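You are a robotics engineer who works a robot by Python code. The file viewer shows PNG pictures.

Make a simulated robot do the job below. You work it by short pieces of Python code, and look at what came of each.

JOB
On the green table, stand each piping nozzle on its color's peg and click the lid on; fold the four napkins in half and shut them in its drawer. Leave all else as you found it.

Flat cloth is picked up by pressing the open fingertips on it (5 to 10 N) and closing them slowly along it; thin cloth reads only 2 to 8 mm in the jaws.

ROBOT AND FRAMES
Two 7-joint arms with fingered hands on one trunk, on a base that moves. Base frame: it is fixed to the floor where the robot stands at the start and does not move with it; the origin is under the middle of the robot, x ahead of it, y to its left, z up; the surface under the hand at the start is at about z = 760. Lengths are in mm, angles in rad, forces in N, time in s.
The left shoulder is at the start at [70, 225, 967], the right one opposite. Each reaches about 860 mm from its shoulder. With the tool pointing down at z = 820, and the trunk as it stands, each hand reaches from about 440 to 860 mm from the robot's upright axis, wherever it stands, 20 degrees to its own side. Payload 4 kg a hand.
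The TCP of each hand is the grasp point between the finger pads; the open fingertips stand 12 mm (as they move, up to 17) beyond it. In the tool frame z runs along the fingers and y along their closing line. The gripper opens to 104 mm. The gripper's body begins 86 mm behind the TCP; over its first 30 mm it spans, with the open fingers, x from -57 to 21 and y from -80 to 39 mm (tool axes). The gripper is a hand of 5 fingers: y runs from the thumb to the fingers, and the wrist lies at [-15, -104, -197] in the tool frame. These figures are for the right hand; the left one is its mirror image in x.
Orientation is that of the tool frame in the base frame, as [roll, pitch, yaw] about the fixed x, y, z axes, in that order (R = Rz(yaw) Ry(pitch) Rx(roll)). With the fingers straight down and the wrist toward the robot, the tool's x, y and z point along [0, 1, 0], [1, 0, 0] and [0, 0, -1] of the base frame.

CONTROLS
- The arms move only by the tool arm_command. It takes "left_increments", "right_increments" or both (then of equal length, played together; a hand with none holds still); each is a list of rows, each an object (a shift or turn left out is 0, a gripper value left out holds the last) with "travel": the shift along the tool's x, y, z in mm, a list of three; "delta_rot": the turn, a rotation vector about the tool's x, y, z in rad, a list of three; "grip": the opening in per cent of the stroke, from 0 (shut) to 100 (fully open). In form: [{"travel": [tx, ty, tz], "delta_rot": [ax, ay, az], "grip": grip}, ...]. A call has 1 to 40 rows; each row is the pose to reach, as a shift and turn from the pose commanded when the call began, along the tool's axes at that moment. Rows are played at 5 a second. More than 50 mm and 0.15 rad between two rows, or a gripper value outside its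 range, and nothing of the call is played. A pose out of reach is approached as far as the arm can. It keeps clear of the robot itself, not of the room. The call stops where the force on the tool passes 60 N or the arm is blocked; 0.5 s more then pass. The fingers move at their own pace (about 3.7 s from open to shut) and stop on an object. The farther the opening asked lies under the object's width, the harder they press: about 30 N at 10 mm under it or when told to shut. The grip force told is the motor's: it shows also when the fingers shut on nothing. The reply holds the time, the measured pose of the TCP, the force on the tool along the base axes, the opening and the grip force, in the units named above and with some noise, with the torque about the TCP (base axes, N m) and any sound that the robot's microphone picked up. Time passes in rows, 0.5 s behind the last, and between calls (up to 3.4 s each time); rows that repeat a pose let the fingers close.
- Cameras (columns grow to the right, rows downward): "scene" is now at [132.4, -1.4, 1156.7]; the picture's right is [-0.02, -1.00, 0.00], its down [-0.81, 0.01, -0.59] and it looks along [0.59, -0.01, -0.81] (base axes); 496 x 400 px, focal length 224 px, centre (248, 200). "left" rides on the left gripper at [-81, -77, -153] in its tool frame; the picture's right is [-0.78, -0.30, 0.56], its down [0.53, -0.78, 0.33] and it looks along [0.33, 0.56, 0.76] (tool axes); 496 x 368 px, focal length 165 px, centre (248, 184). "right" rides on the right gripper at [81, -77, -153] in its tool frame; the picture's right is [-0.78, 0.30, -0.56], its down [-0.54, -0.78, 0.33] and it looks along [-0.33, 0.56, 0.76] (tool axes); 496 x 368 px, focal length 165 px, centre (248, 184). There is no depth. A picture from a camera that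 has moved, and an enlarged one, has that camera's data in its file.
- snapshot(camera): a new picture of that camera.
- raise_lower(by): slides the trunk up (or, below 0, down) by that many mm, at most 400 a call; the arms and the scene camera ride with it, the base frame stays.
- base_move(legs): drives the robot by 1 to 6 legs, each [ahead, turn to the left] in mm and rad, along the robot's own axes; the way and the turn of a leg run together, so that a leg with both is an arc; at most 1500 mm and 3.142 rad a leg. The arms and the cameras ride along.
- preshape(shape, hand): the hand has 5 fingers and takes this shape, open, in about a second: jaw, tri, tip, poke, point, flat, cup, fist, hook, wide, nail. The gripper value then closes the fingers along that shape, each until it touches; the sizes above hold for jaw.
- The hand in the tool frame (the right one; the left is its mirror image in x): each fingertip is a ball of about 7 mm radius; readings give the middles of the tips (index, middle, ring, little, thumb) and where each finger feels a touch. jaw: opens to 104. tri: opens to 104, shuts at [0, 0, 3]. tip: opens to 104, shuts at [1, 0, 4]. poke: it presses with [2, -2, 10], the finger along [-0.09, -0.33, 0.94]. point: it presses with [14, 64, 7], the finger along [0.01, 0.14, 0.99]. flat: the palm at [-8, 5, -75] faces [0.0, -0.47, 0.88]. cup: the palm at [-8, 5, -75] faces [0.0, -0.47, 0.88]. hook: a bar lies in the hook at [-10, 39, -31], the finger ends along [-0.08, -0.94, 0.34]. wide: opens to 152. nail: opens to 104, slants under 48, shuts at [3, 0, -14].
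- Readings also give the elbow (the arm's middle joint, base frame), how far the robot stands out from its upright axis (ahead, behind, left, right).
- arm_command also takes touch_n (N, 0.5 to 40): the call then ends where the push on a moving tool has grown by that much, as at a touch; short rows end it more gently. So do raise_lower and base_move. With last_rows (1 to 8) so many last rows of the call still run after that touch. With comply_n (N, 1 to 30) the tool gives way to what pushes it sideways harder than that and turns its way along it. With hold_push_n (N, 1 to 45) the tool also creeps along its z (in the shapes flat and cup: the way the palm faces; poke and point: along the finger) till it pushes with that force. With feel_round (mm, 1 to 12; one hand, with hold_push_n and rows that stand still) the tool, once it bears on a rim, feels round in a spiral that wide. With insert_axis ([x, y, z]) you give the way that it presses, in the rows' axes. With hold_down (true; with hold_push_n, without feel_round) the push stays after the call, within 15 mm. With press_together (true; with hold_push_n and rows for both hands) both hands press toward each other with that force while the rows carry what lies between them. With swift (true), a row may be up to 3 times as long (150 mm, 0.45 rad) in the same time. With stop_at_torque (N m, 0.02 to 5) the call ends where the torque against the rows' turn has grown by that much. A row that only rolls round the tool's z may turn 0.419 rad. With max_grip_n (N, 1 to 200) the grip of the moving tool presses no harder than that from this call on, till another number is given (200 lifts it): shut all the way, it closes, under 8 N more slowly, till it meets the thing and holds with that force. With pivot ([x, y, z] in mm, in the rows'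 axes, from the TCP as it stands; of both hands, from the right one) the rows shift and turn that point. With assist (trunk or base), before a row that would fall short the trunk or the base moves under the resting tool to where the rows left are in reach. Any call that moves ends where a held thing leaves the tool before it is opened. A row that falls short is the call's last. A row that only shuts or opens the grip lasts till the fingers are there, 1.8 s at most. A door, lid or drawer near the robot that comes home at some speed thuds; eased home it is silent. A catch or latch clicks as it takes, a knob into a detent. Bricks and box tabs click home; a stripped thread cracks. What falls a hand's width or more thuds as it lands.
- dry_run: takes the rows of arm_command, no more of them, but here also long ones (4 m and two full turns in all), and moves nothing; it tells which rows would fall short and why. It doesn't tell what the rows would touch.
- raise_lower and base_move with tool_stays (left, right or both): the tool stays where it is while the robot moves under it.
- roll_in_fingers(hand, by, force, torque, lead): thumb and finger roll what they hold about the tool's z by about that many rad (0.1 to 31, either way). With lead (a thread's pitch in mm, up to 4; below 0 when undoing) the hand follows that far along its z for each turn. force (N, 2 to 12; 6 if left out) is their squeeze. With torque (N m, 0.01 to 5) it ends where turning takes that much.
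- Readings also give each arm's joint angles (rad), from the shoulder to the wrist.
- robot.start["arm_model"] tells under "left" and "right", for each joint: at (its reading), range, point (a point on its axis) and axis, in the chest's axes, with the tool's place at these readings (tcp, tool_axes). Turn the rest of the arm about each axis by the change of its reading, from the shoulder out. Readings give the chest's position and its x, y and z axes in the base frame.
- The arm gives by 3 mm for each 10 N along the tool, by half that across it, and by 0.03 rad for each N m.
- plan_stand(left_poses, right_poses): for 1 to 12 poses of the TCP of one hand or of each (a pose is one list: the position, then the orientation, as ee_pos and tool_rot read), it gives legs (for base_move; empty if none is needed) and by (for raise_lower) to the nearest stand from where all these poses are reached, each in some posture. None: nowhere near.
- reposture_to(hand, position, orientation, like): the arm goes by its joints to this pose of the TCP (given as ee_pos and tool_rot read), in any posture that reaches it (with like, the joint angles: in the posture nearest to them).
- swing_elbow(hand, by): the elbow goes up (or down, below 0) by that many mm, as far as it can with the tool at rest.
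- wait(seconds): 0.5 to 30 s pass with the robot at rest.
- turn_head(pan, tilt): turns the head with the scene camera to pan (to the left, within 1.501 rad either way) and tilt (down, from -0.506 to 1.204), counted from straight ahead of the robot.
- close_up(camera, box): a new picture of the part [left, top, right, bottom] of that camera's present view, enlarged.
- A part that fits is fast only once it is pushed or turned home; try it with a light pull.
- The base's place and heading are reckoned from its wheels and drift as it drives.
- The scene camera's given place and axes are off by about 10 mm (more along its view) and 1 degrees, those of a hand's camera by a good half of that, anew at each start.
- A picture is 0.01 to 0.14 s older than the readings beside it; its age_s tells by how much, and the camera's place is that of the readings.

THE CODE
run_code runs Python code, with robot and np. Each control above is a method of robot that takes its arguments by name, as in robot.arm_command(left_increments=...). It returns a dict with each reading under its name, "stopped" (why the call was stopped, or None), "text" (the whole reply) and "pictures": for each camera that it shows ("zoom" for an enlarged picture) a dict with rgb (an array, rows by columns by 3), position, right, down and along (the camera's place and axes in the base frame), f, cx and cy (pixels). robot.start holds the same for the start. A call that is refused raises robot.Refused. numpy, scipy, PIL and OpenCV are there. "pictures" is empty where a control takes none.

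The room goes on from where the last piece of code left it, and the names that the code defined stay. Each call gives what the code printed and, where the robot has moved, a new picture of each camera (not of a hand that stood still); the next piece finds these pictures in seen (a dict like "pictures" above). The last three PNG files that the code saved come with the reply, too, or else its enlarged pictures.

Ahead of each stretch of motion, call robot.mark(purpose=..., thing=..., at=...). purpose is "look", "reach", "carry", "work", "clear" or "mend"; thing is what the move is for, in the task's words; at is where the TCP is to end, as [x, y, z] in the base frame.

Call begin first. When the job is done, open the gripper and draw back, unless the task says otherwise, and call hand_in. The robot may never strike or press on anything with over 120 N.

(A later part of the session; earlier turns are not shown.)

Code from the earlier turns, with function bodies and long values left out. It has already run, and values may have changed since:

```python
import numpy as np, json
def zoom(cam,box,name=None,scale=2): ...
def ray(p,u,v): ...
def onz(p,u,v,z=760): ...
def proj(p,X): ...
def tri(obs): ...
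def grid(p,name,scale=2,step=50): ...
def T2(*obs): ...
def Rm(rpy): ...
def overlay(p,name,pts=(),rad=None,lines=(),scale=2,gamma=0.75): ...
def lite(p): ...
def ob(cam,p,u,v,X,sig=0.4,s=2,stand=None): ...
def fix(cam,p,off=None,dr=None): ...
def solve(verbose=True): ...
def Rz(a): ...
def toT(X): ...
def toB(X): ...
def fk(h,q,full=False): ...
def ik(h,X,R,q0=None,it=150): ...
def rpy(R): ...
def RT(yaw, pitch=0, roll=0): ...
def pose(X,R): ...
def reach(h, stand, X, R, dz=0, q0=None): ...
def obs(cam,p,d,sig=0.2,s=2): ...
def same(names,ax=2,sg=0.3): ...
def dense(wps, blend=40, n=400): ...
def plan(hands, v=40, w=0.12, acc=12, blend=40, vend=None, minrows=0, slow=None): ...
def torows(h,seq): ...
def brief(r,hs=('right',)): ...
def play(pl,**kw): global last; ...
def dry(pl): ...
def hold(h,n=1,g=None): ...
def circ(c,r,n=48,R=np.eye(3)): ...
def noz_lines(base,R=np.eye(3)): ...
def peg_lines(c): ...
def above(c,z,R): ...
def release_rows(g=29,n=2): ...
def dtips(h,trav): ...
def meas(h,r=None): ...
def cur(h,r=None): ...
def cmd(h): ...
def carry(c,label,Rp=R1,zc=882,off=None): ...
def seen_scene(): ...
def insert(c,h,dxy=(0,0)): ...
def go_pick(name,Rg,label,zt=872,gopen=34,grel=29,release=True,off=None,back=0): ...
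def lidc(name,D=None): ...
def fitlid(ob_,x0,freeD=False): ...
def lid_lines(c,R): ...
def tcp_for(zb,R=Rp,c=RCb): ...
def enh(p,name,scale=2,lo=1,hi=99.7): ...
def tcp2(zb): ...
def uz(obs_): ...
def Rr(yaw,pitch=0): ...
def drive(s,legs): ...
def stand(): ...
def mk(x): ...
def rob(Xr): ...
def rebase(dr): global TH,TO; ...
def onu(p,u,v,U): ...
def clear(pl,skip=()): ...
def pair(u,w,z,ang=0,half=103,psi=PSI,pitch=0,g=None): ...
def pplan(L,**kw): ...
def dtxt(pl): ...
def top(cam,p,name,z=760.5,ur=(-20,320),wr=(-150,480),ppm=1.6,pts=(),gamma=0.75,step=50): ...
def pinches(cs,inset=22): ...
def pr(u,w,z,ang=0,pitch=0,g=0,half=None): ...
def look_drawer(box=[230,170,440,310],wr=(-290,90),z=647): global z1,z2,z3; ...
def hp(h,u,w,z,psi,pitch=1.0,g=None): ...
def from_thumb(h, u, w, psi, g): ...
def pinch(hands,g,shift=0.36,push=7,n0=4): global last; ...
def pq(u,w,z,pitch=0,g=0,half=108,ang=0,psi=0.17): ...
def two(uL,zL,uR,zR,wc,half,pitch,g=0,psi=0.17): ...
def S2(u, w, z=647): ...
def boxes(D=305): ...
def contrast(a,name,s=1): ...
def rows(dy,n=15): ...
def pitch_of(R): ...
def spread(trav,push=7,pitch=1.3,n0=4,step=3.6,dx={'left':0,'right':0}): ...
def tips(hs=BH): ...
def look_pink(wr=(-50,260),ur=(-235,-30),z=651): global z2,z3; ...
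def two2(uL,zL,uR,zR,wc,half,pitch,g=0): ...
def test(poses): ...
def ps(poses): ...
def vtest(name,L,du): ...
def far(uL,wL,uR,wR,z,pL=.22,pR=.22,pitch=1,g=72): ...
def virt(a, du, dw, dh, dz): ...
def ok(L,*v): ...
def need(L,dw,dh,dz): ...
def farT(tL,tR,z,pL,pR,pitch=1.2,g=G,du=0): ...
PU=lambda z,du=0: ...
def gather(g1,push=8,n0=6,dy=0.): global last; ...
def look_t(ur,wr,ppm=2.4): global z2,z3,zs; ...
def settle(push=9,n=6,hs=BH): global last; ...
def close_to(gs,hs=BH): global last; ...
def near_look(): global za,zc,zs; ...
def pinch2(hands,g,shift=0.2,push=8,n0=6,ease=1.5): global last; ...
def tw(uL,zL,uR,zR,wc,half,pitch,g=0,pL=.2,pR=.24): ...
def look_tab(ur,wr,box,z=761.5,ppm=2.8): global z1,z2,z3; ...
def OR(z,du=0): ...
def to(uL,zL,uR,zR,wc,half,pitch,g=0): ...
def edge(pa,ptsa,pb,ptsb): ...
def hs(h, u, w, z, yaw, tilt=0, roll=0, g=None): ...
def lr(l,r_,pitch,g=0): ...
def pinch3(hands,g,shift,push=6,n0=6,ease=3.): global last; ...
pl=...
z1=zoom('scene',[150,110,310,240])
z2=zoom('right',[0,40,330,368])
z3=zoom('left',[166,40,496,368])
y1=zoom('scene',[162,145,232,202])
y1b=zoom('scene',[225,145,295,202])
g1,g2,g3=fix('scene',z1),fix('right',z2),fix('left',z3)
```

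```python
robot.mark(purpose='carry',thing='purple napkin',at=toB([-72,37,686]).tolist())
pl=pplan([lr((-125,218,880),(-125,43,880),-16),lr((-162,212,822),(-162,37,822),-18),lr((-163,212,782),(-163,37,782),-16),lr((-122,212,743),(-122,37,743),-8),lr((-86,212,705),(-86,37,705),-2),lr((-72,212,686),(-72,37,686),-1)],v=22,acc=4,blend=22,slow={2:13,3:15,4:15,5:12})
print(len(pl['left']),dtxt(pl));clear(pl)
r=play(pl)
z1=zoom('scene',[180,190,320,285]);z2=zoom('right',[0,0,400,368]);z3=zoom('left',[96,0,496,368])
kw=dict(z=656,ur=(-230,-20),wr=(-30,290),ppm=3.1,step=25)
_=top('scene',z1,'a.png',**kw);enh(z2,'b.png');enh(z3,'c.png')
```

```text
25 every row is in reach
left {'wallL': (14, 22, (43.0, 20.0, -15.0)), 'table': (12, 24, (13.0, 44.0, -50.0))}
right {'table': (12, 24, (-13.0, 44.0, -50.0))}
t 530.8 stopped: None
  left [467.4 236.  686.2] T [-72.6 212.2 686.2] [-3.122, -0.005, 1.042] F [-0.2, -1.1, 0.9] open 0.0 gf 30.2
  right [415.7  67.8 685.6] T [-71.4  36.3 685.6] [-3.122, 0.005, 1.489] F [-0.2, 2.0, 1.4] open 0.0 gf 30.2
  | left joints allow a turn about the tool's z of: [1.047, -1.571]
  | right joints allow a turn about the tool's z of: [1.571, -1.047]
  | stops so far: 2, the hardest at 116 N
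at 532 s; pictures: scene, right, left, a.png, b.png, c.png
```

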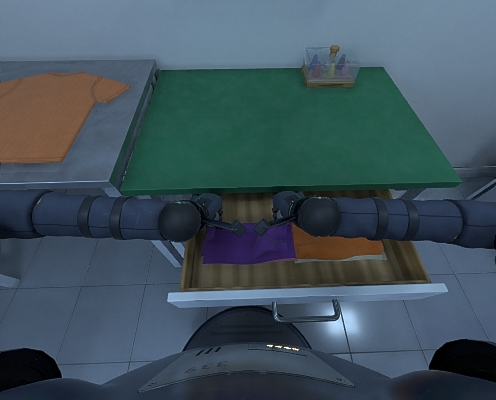

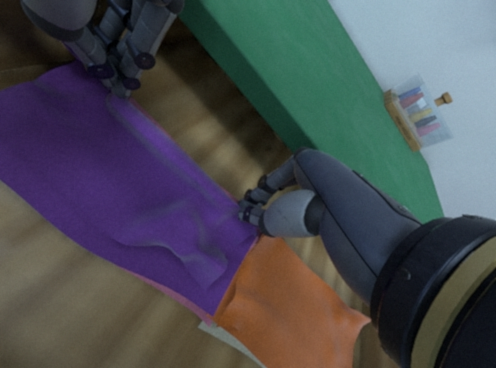

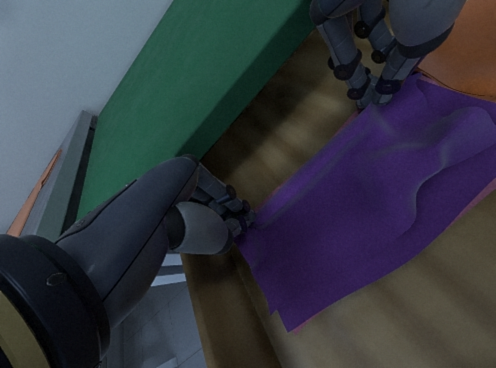

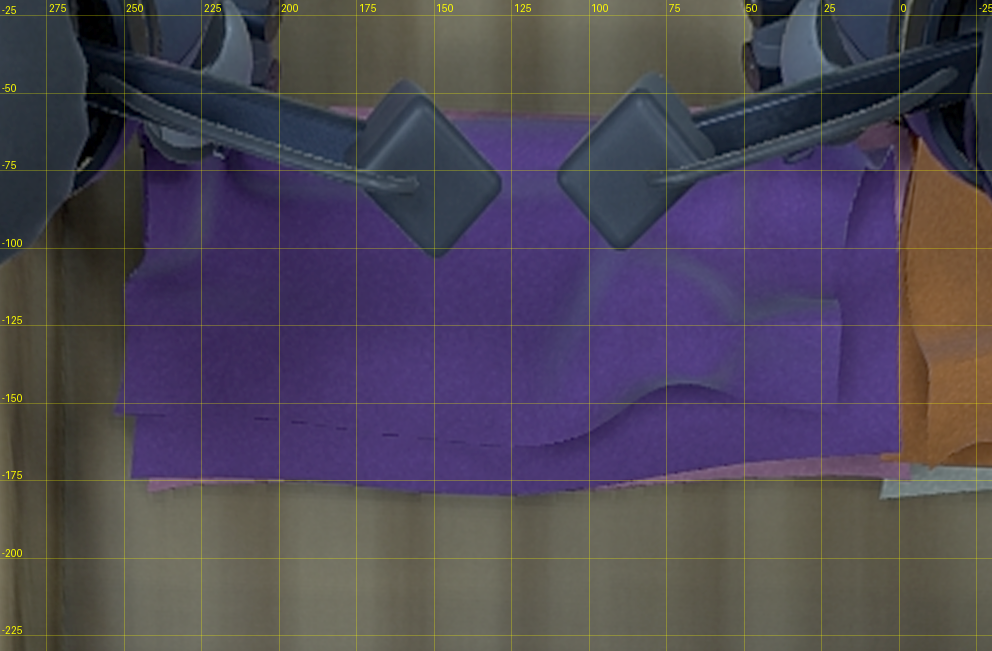

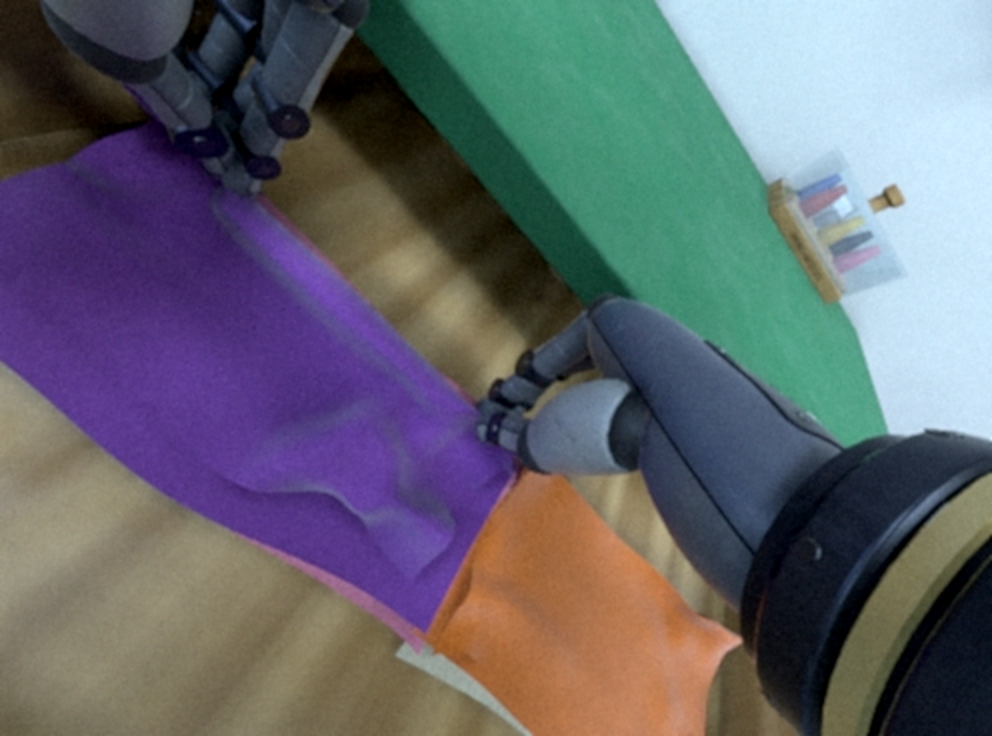

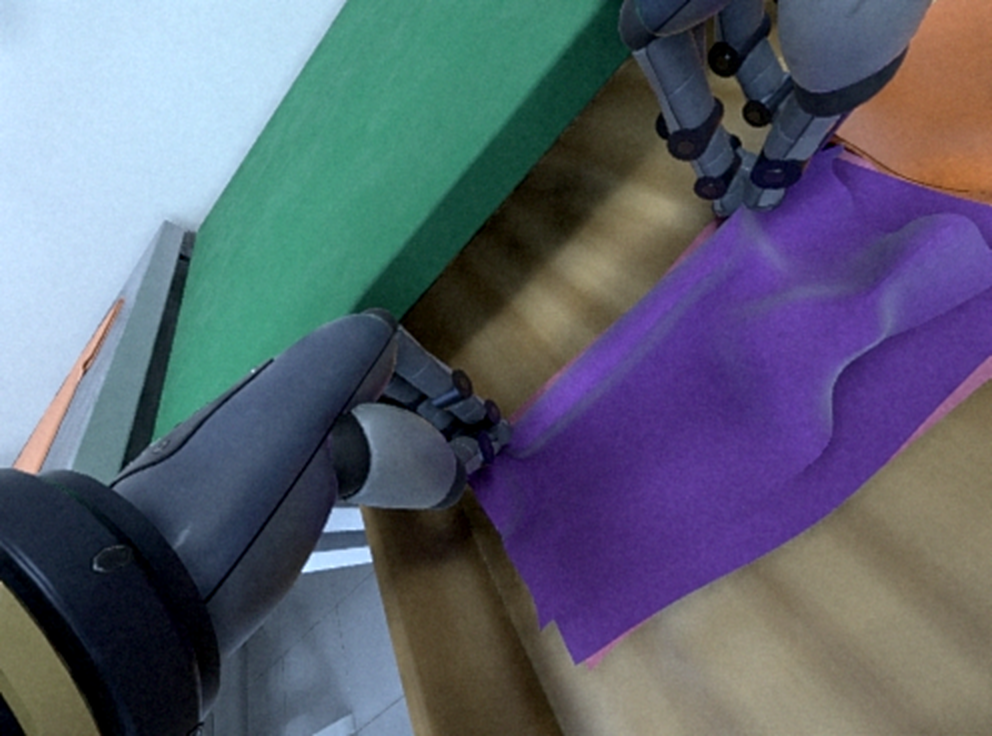

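```python
robot.mark(purpose='clear',thing='purple napkin',at=toB([-90,37,745]).tolist())
pl=pplan([lr((-74,212,684),(-74,37,684),-1,26)],v=4,acc=3,minrows=6);r=play(pl)
pl=pplan([lr((-82,212,712),(-82,37,712),-2,26),lr((-88,212,745),(-88,37,745),-4,26)],v=18,acc=6,blend=15);clear(pl);r=play(pl)
z1=zoom('scene',[180,190,320,285]);z2=zoom('right',[0,40,330,368]);z3=zoom('left',[166,40,496,368])
kw=dict(z=656,ur=(-220,-20),wr=(-30,290),ppm=3.1,step=25)
for c,p,n in (('scene',z1,'a.png'),('right',z2,'b.png'),('left',z3,'c.png')): _=top(c,p,n,gamma=0.6,**kw)
for p,c in ((z2,'right'),(z3,'left')): print(c,np.round(toT(fix(c,p)['position'])))
```

```text
t 535.6 stopped: None
  left [465.9 236.6 683.9] T [-74.2 212.3 683.9] [-3.122, -0.005, 1.042] F [1.2, -0.2, 0.4] open 27.0 gf 0.0
  right [413.2  68.7 683.5] T [-74.1  36.4 683.5] [-3.122, 0.003, 1.489] F [1.2, 0.3, 2.6] open 28.8 gf 0.0
  | left joints allow a turn about the tool's z of: [1.047, -1.571]
  | right joints allow a turn about the tool's z of: [1.571, -1.047]
  | stops so far: 2, the hardest at 116 N
left {'table': (16, 0, (32.0, 40.0, -50.0)), 'wallL': (14, 0, (43.0, 20.0, -15.0))}
right {'table': (16, 0, (-32.0, 40.0, -50.0))}
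t 537.0 stopped: None
  left [453.  240.5 745.1] T [-87.7 212.2 745.1] [-3.077, 0.002, 1.044] F [0.5, -0.3, -0.2] open 27.0 gf 0.1
  right [399.7  73.4 744.9] T [-88.3  36.8 744.9] [-3.073, -0.003, 1.489] F [0.7, -0.7, -1.3] open 28.8 gf 0.1
  | left joints allow a turn about the tool's z of: [4.363, -1.396]
  | right joints allow a turn about the tool's z of: [1.571, -4.189]
  | stops so far: 2, the hardest at 116 N
right [-172.  100.  901.]
left [-167.  144.  898.]
at 537 s; pictures: scene, right, left, a.png, b.png, c.png
```

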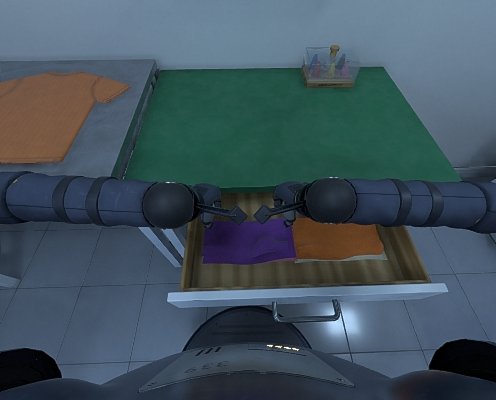

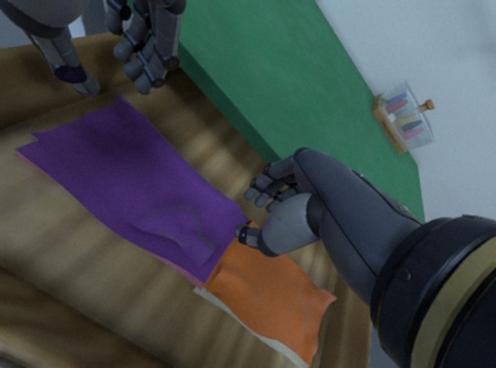

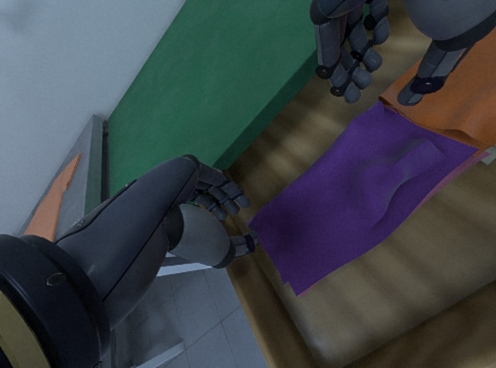

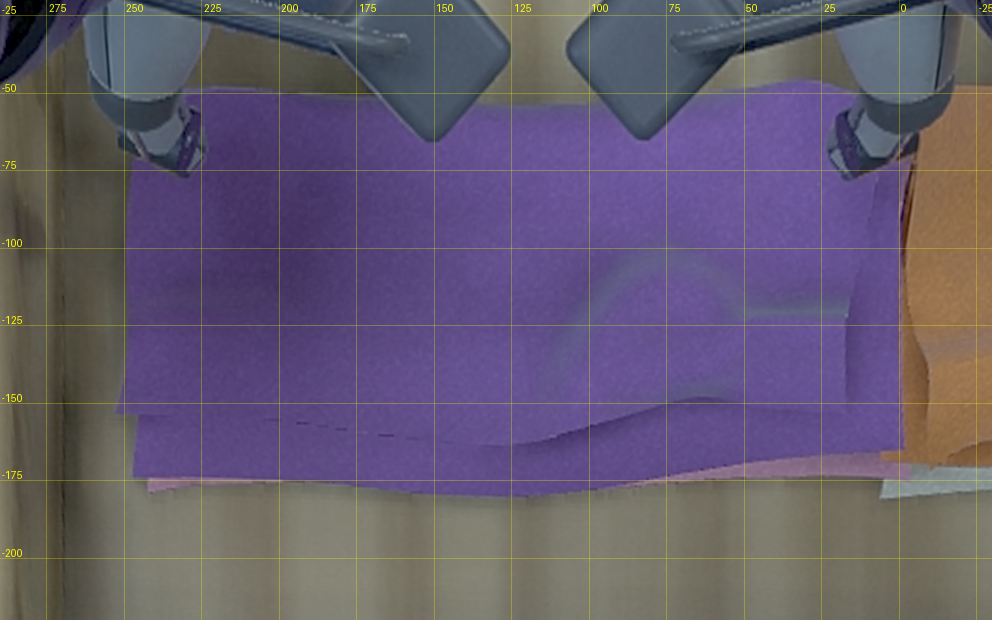

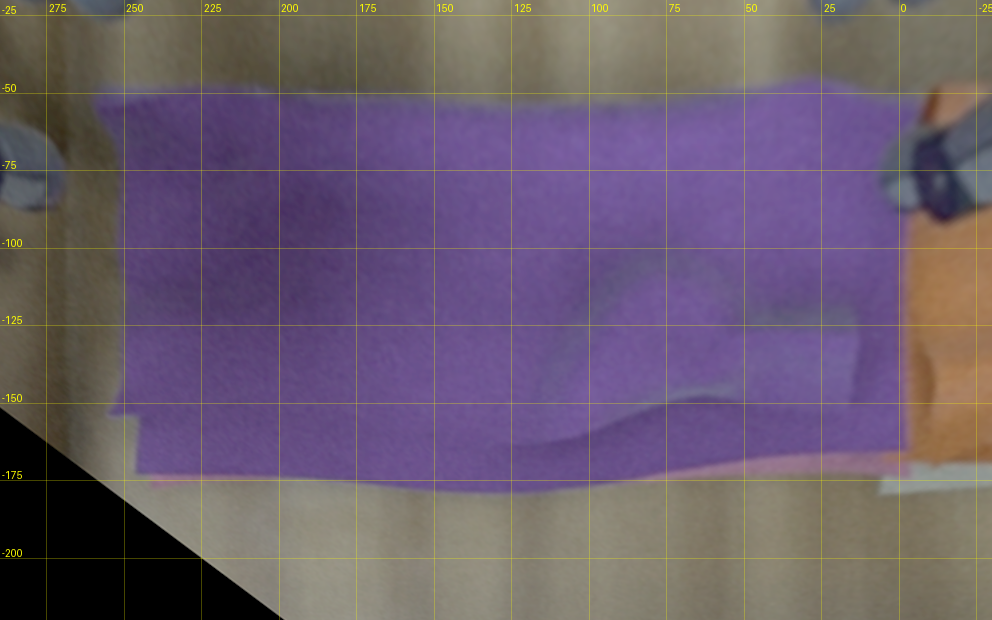

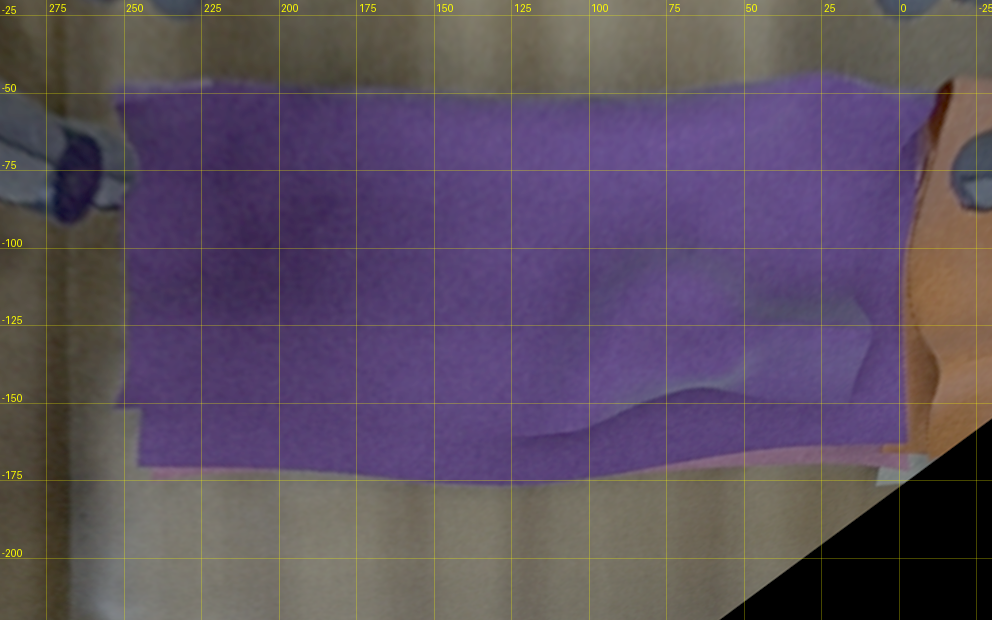

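```python
robot.mark(purpose='work',thing='purple napkin, smooth it',at=toB([-110,37,669]).tolist())
pl=pplan([lr((-76,212,700),(-76,39,700),0,26),lr((-75,212,669),(-75,39,669),0,26),lr((-108,212,668.5),(-108,37,668.5),0,26)],v=16,acc=6,blend=6,slow={1:10,2:6})
print(len(pl['left']),dtxt(pl));clear(pl);r=play(pl);tips()
z1=zoom('scene',[180,190,320,285]);z2=zoom('right',[0,0,400,368]);z3=zoom('left',[96,0,496,368])
_=top('scene',z1,'a.png',gamma=0.6,**kw);enh(z2,'b.png');enh(z3,'c.png')
```

```text
13 every row is in reach
left {'table': (16, 3, (10.0, 43.0, -32.0)), 'wallL': (14, 4, (43.0, 20.0, -15.0))}
right {'table': (16, 3, (-10.0, 43.0, -32.0))}
t 540.1 stopped: None
  left [433.7 246.3 669. ] T [-107.8  211.9  669. ] [-3.142, 0.003, 1.044] F [0.7, -0.6, -0.1] open 27.0 gf 0.2
  right [381.   78.7 668.2] T [-107.8   36.2  668.2] [3.142, -0.002, 1.487] F [1.9, -0.6, 1.2] open 28.8 gf 0.1
  | left joints allow a turn about the tool's z of: [1.222, -1.396]
  | right joints allow a turn about the tool's z of: [1.396, -1.222]
  | stops so far: 2, the hardest at 116 N
left [[-89.0, 202.0, 665.0], [-85.0, 218.0, 665.0], [-81.0, 234.0, 667.0], [-75.0, 247.0, 681.0], [-130.0, 217.0, 666.0]]
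right [[-88.0, 46.0, 664.0], [-85.0, 30.0, 664.0], [-81.0, 14.0, 667.0], [-76.0, -1.0, 680.0], [-129.0, 31.0, 666.0]]
at 540 s; pictures: scene, right, left, a.png, b.png, c.png
```

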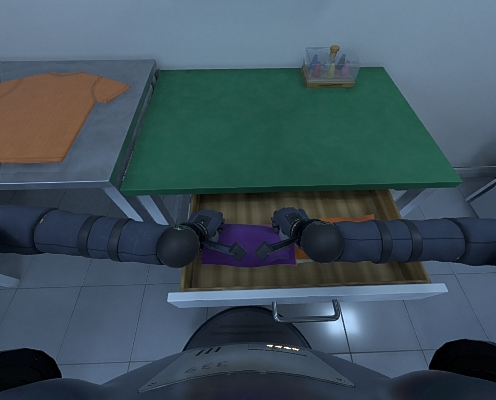

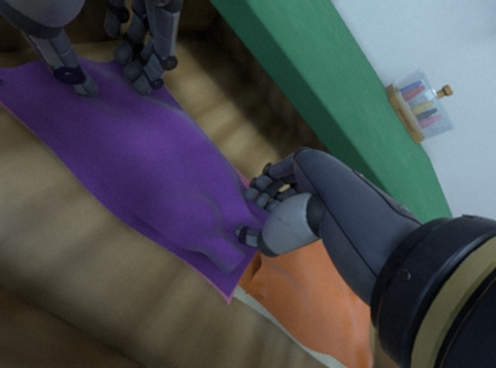

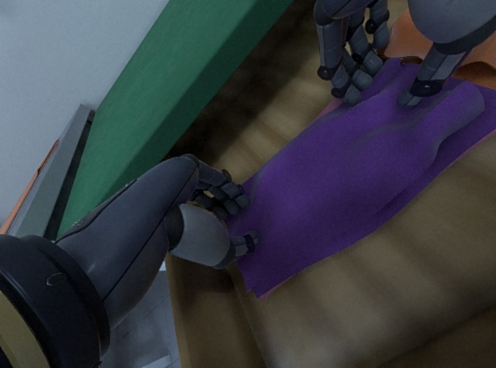

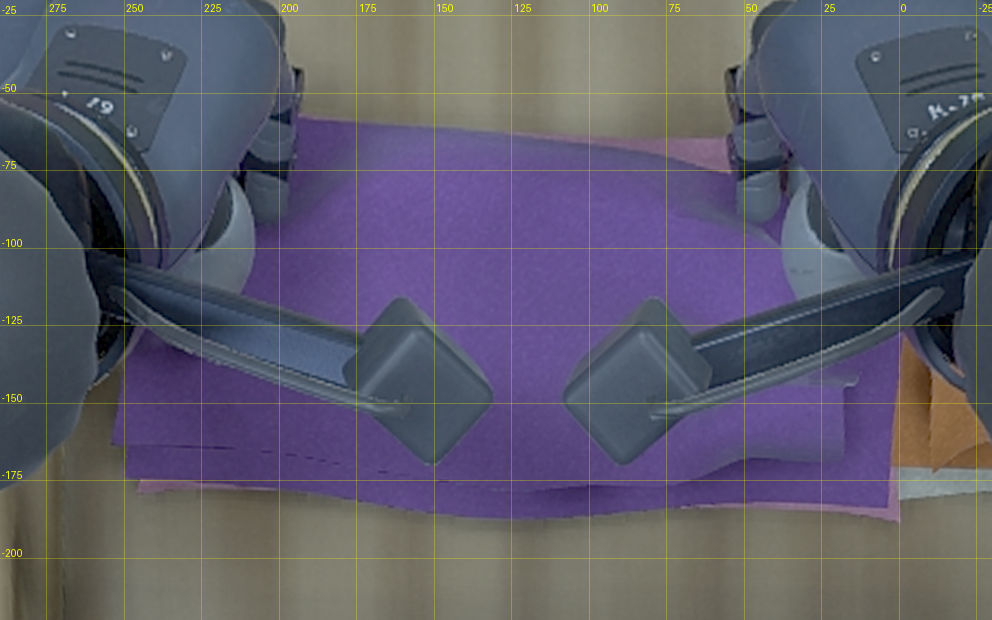

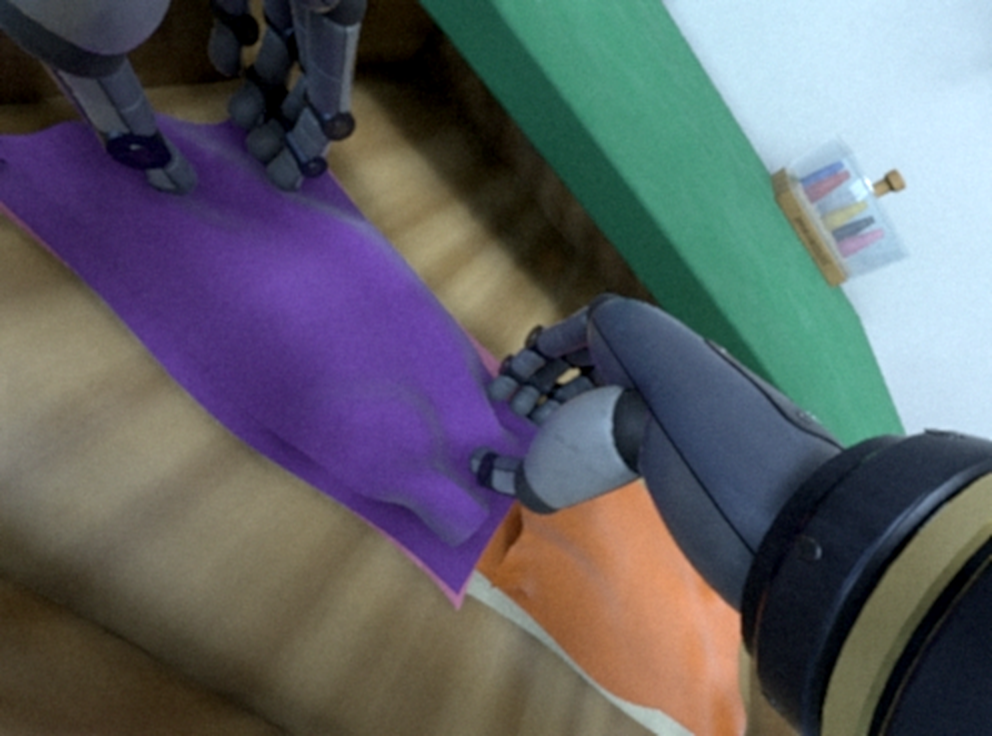

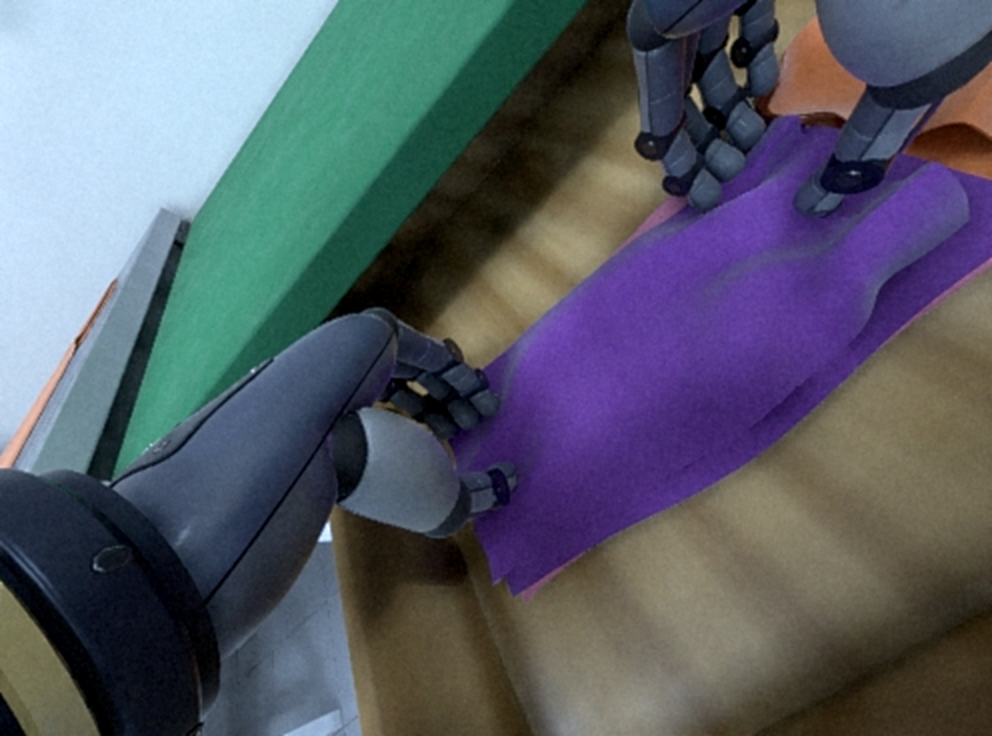

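```python
robot.mark(purpose='clear',thing='purple napkin',at=toB([-85,37,765]).tolist())
pl=pplan([lr((-106,212,690),(-106,37,690),0,26),lr((-85,212,765),(-85,37,765),-4,26)],v=18,acc=5,blend=15);clear(pl);r=play(pl)
z1=zoom('scene',[180,190,320,285]);z2=zoom('right',[0,40,330,368]);z3=zoom('left',[166,40,496,368])
kw=dict(z=656,ur=(-220,-20),wr=(-30,290),ppm=3.1,step=25)
for c,p,n in (('scene',z1,'a.png'),('right',z2,'b.png'),('left',z3,'c.png')): _=top(c,p,n,gamma=0.6,**kw)
for p,c in ((z2,'right'),(z3,'left')): print(c,np.round(toT(fix(c,p)['position'])))
```

```text
left {'wallL': (14, 1, (43.0, 20.0, -15.0)), 'table': (32, 5, (10.0, 43.0, -32.0))}
right {'table': (32, 5, (-10.0, 43.0, -32.0))}
t 542.2 stopped: None
  left [455.2 239.7 764.8] T [-85.4 212.1 764.8] [-3.072, -0.004, 1.045] F [-1.0, 0.1, 0.0] open 27.0 gf 0.0
  right [403.3  72.2 765. ] T [-84.5  36.7 765. ] [-3.073, -0.002, 1.487] F [-0.6, 0.1, -1.9] open 28.8 gf 0.0
  | left joints allow a turn about the tool's z of: [4.363, -1.396]
  | right joints allow a turn about the tool's z of: [1.571, -4.189]
  | stops so far: 2, the hardest at 116 N
right [-168.  100.  921.]
left [-164.  143.  917.]
at 542 s; pictures: scene, right, left, a.png, b.png, c.png
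```

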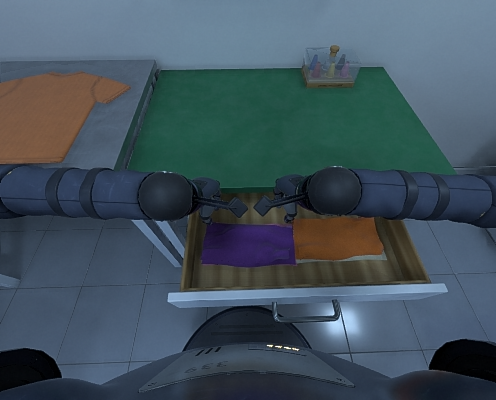

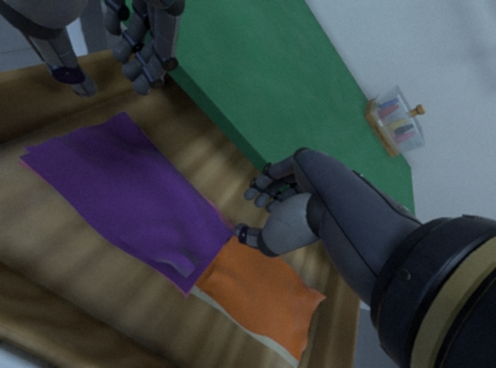

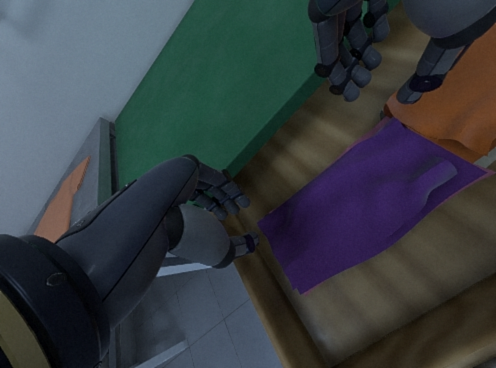

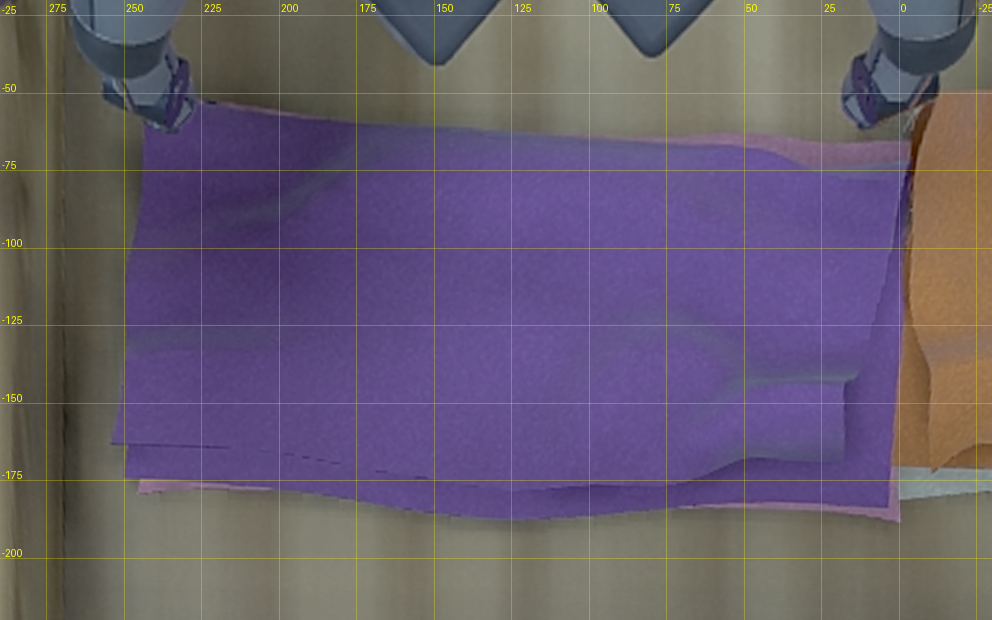

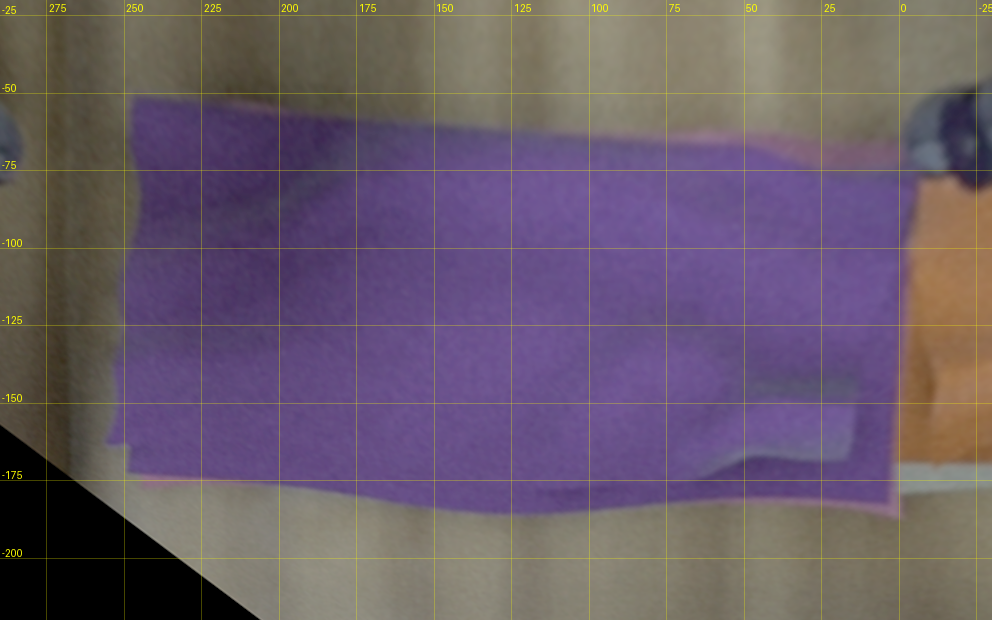

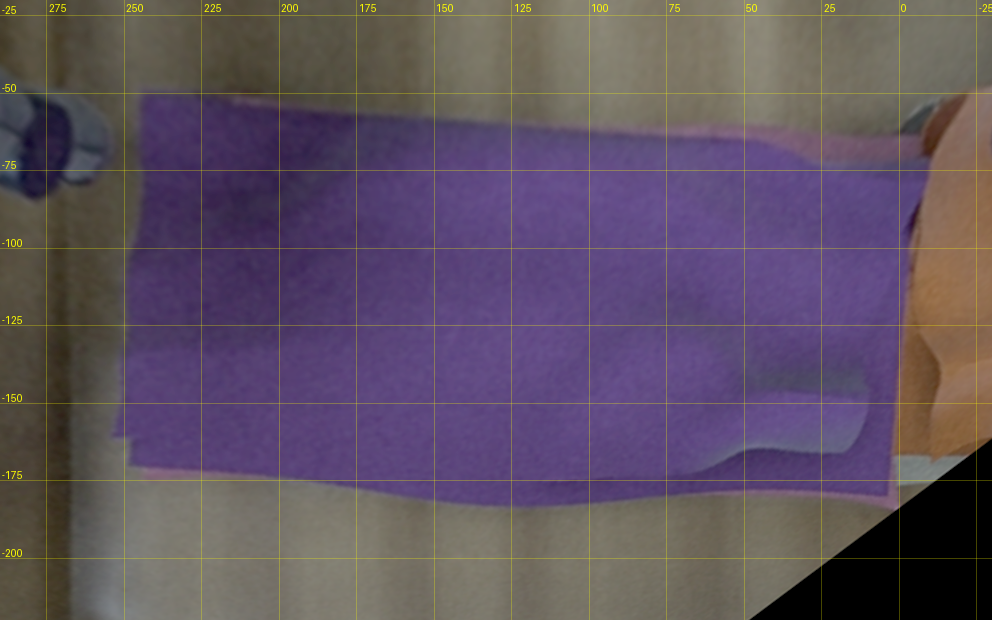

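```python
y1=zoom('scene',[262,240,304,274]);y2=zoom('right',[140,232,225,302]);y3=zoom('left',[405,135,496,215]);enh(y1,'a.png',hi=90);enh(y2,'b.png',hi=85);enh(y3,'c.png',hi=85)
```

```text
at 542 s; pictures: a.png, b.png, c.png
```

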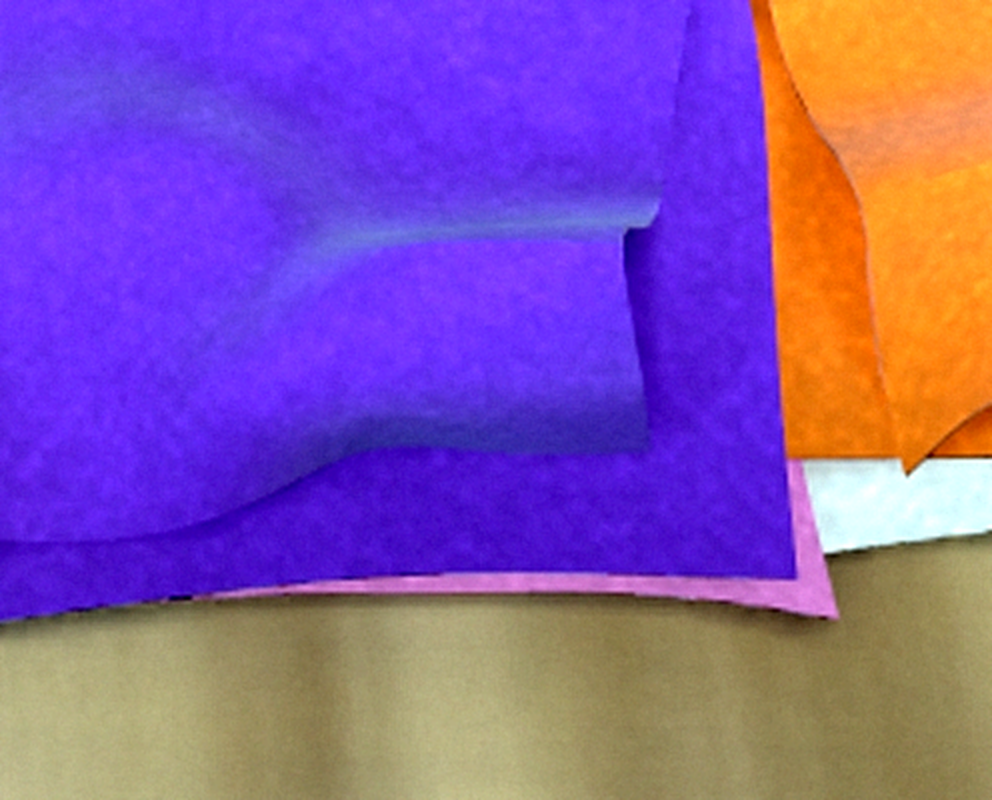

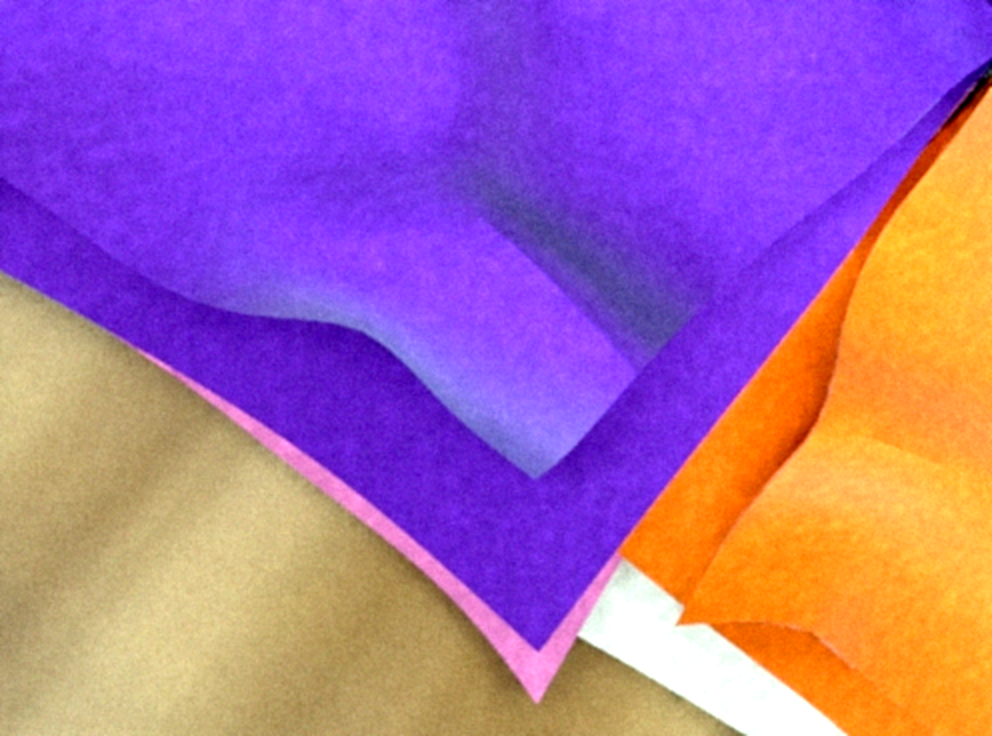

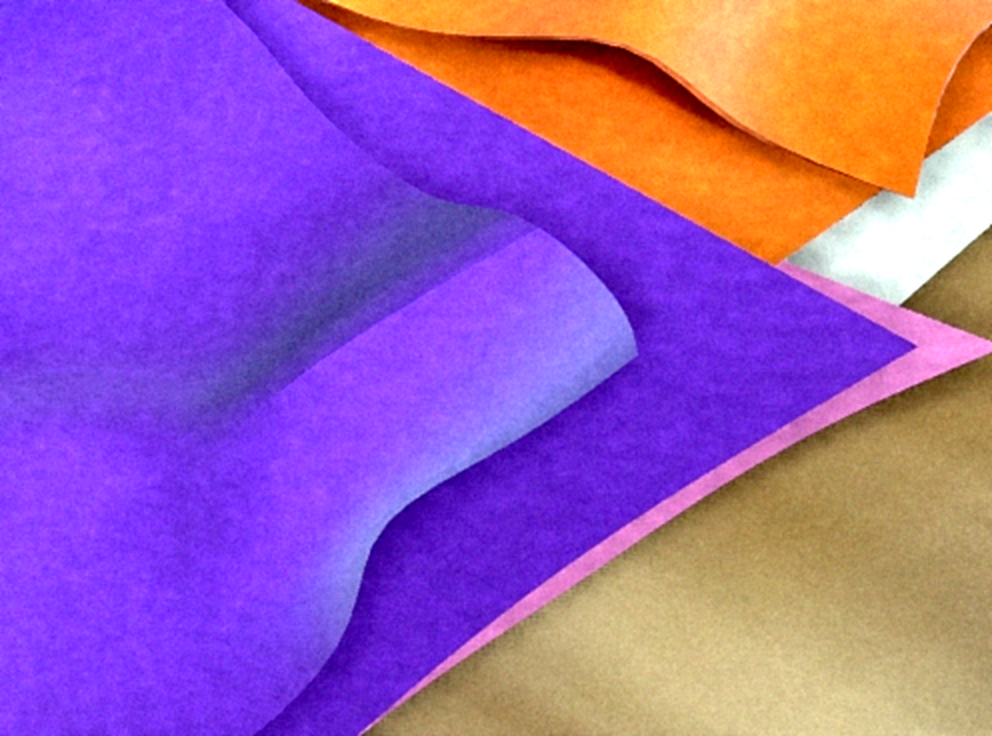

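```python
f1,f2,f3=fix('scene',y1),fix('right',y2),fix('left',y3)
for n,o in {'topC':[(f1,648,452),(f2,538,480),(f3,637,354)],'arch':[(f1,624,235),(f2,637,372),(f3,540,230)],'lowC':[(f1,797,578),(f2,540,650),(f3,916,346)],'pink':[(f1,839,618),(f2,538,704),(f3,995,345)],'orangeA':[(f1,906,476),(f2,677,624),(f3,916,197)]}.items():
    X,e=T2(*o);print(n,np.round(toT(X),1),e)
```

```text
topC [-167.4   16.4  652.5] [1.1, 1.1, 1.6]
arch [-152.2   22.1  679.7] [0.1, 0.9, 1.0]
lowC [-182.     1.7  651.5] [0.8, 1.0, 1.5]
pink [-186.4   -2.5  650.5] [0.8, 1.4, 1.8]
orangeA [-171.   -12.2  652.4] [0.9, 0.9, 1.5]
at 542 s; pictures: none, as the robot has not moved
```

```python
robot.mark(purpose='work',thing='purple napkin, smooth the corner',at=toB([-160,41,678]).tolist())
P1=plan({'left':[hp('left',-84,250,810,.22,-6,26),hp('left',-82,290,855,.22,-8,26),hp('left',-80,305,872,.22,-9,26),hp('left',-80,312,880,.22,-10,26),hp('left',-80,314,882,.22,-10,26)],
         'right':[hp('right',-135,39,745,.22,-10,26),hp('right',-172,41,712,.22,-15,26),hp('right',-170,41,695,.22,-15,26),hp('right',-161,41,683,.22,-15,26),hp('right',-159,41,677.5,.22,-15,26)]},v=24,acc=7,blend=8,slow={2:10,3:7,4:5})
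print(len(P1['left']),dtxt(P1));clear(P1)
pl=plan({'right':[hp('right',-159,41,677.5,.22,-15,26),hp('right',-197,37,677,.22,-15,26)]});print(dtxt(pl));clear(pl)
```

```text
13 every row is in reach
left {'table': (41, 0, (10.0, 43.0, -32.0))}
right {'table': (40, 0, (-10.0, 43.0, -32.0)), 'panel': (32, 7, (0.0, -32.0, -16.0))}
every row is in reach
right {'table': (37, 0, (-10.0, 43.0, -32.0)), 'panel': (5, 6, (0.0, -42.0, -50.0)), 'handle': (36, 6, (0.0, -32.0, -16.0))}
at 542 s; pictures: scene
```

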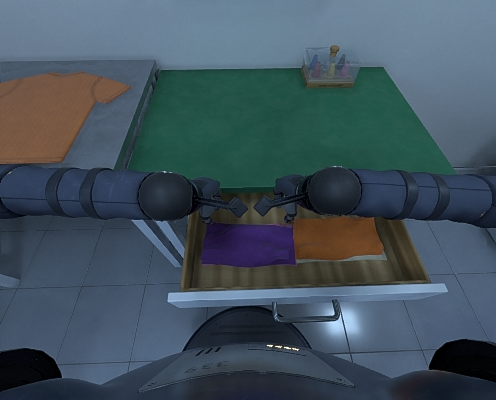

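```python
r=play(P1);tips(('right',))
y1=zoom('scene',[255,225,325,281]);y2=zoom('right',[170,140,330,270]);y3=zoom('left',[340,130,496,270]);enh(y1,'a.png');enh(y2,'b.png');enh(y3,'c.png')
```

```text
t 545.3 stopped: None
  left [491.  335.  882.2] T [-79.8 313.7 882.2] [-2.969, 0.002, 1.046] F [0.8, -0.6, 0.0] open 27.0 gf 0.2
  right [333.7  98.3 677.4] T [-158.8   40.7  677.4] [-2.878, 0.0, 1.485] F [-1.7, 1.6, 1.7] open 28.8 gf 0.0
  | left joints allow a turn about the tool's z of: [4.014, -2.269]
  | right joints allow a turn about the tool's z of: [1.571, -4.189]
  | stops so far: 2, the hardest at 116 N
right [[-141.0, 50.0, 668.0], [-137.0, 34.0, 668.0], [-133.0, 19.0, 671.0], [-125.0, 4.0, 683.0], [-179.0, 36.0, 680.0]]
at 545 s; pictures: scene, right, left, a.png, b.png, c.png
```

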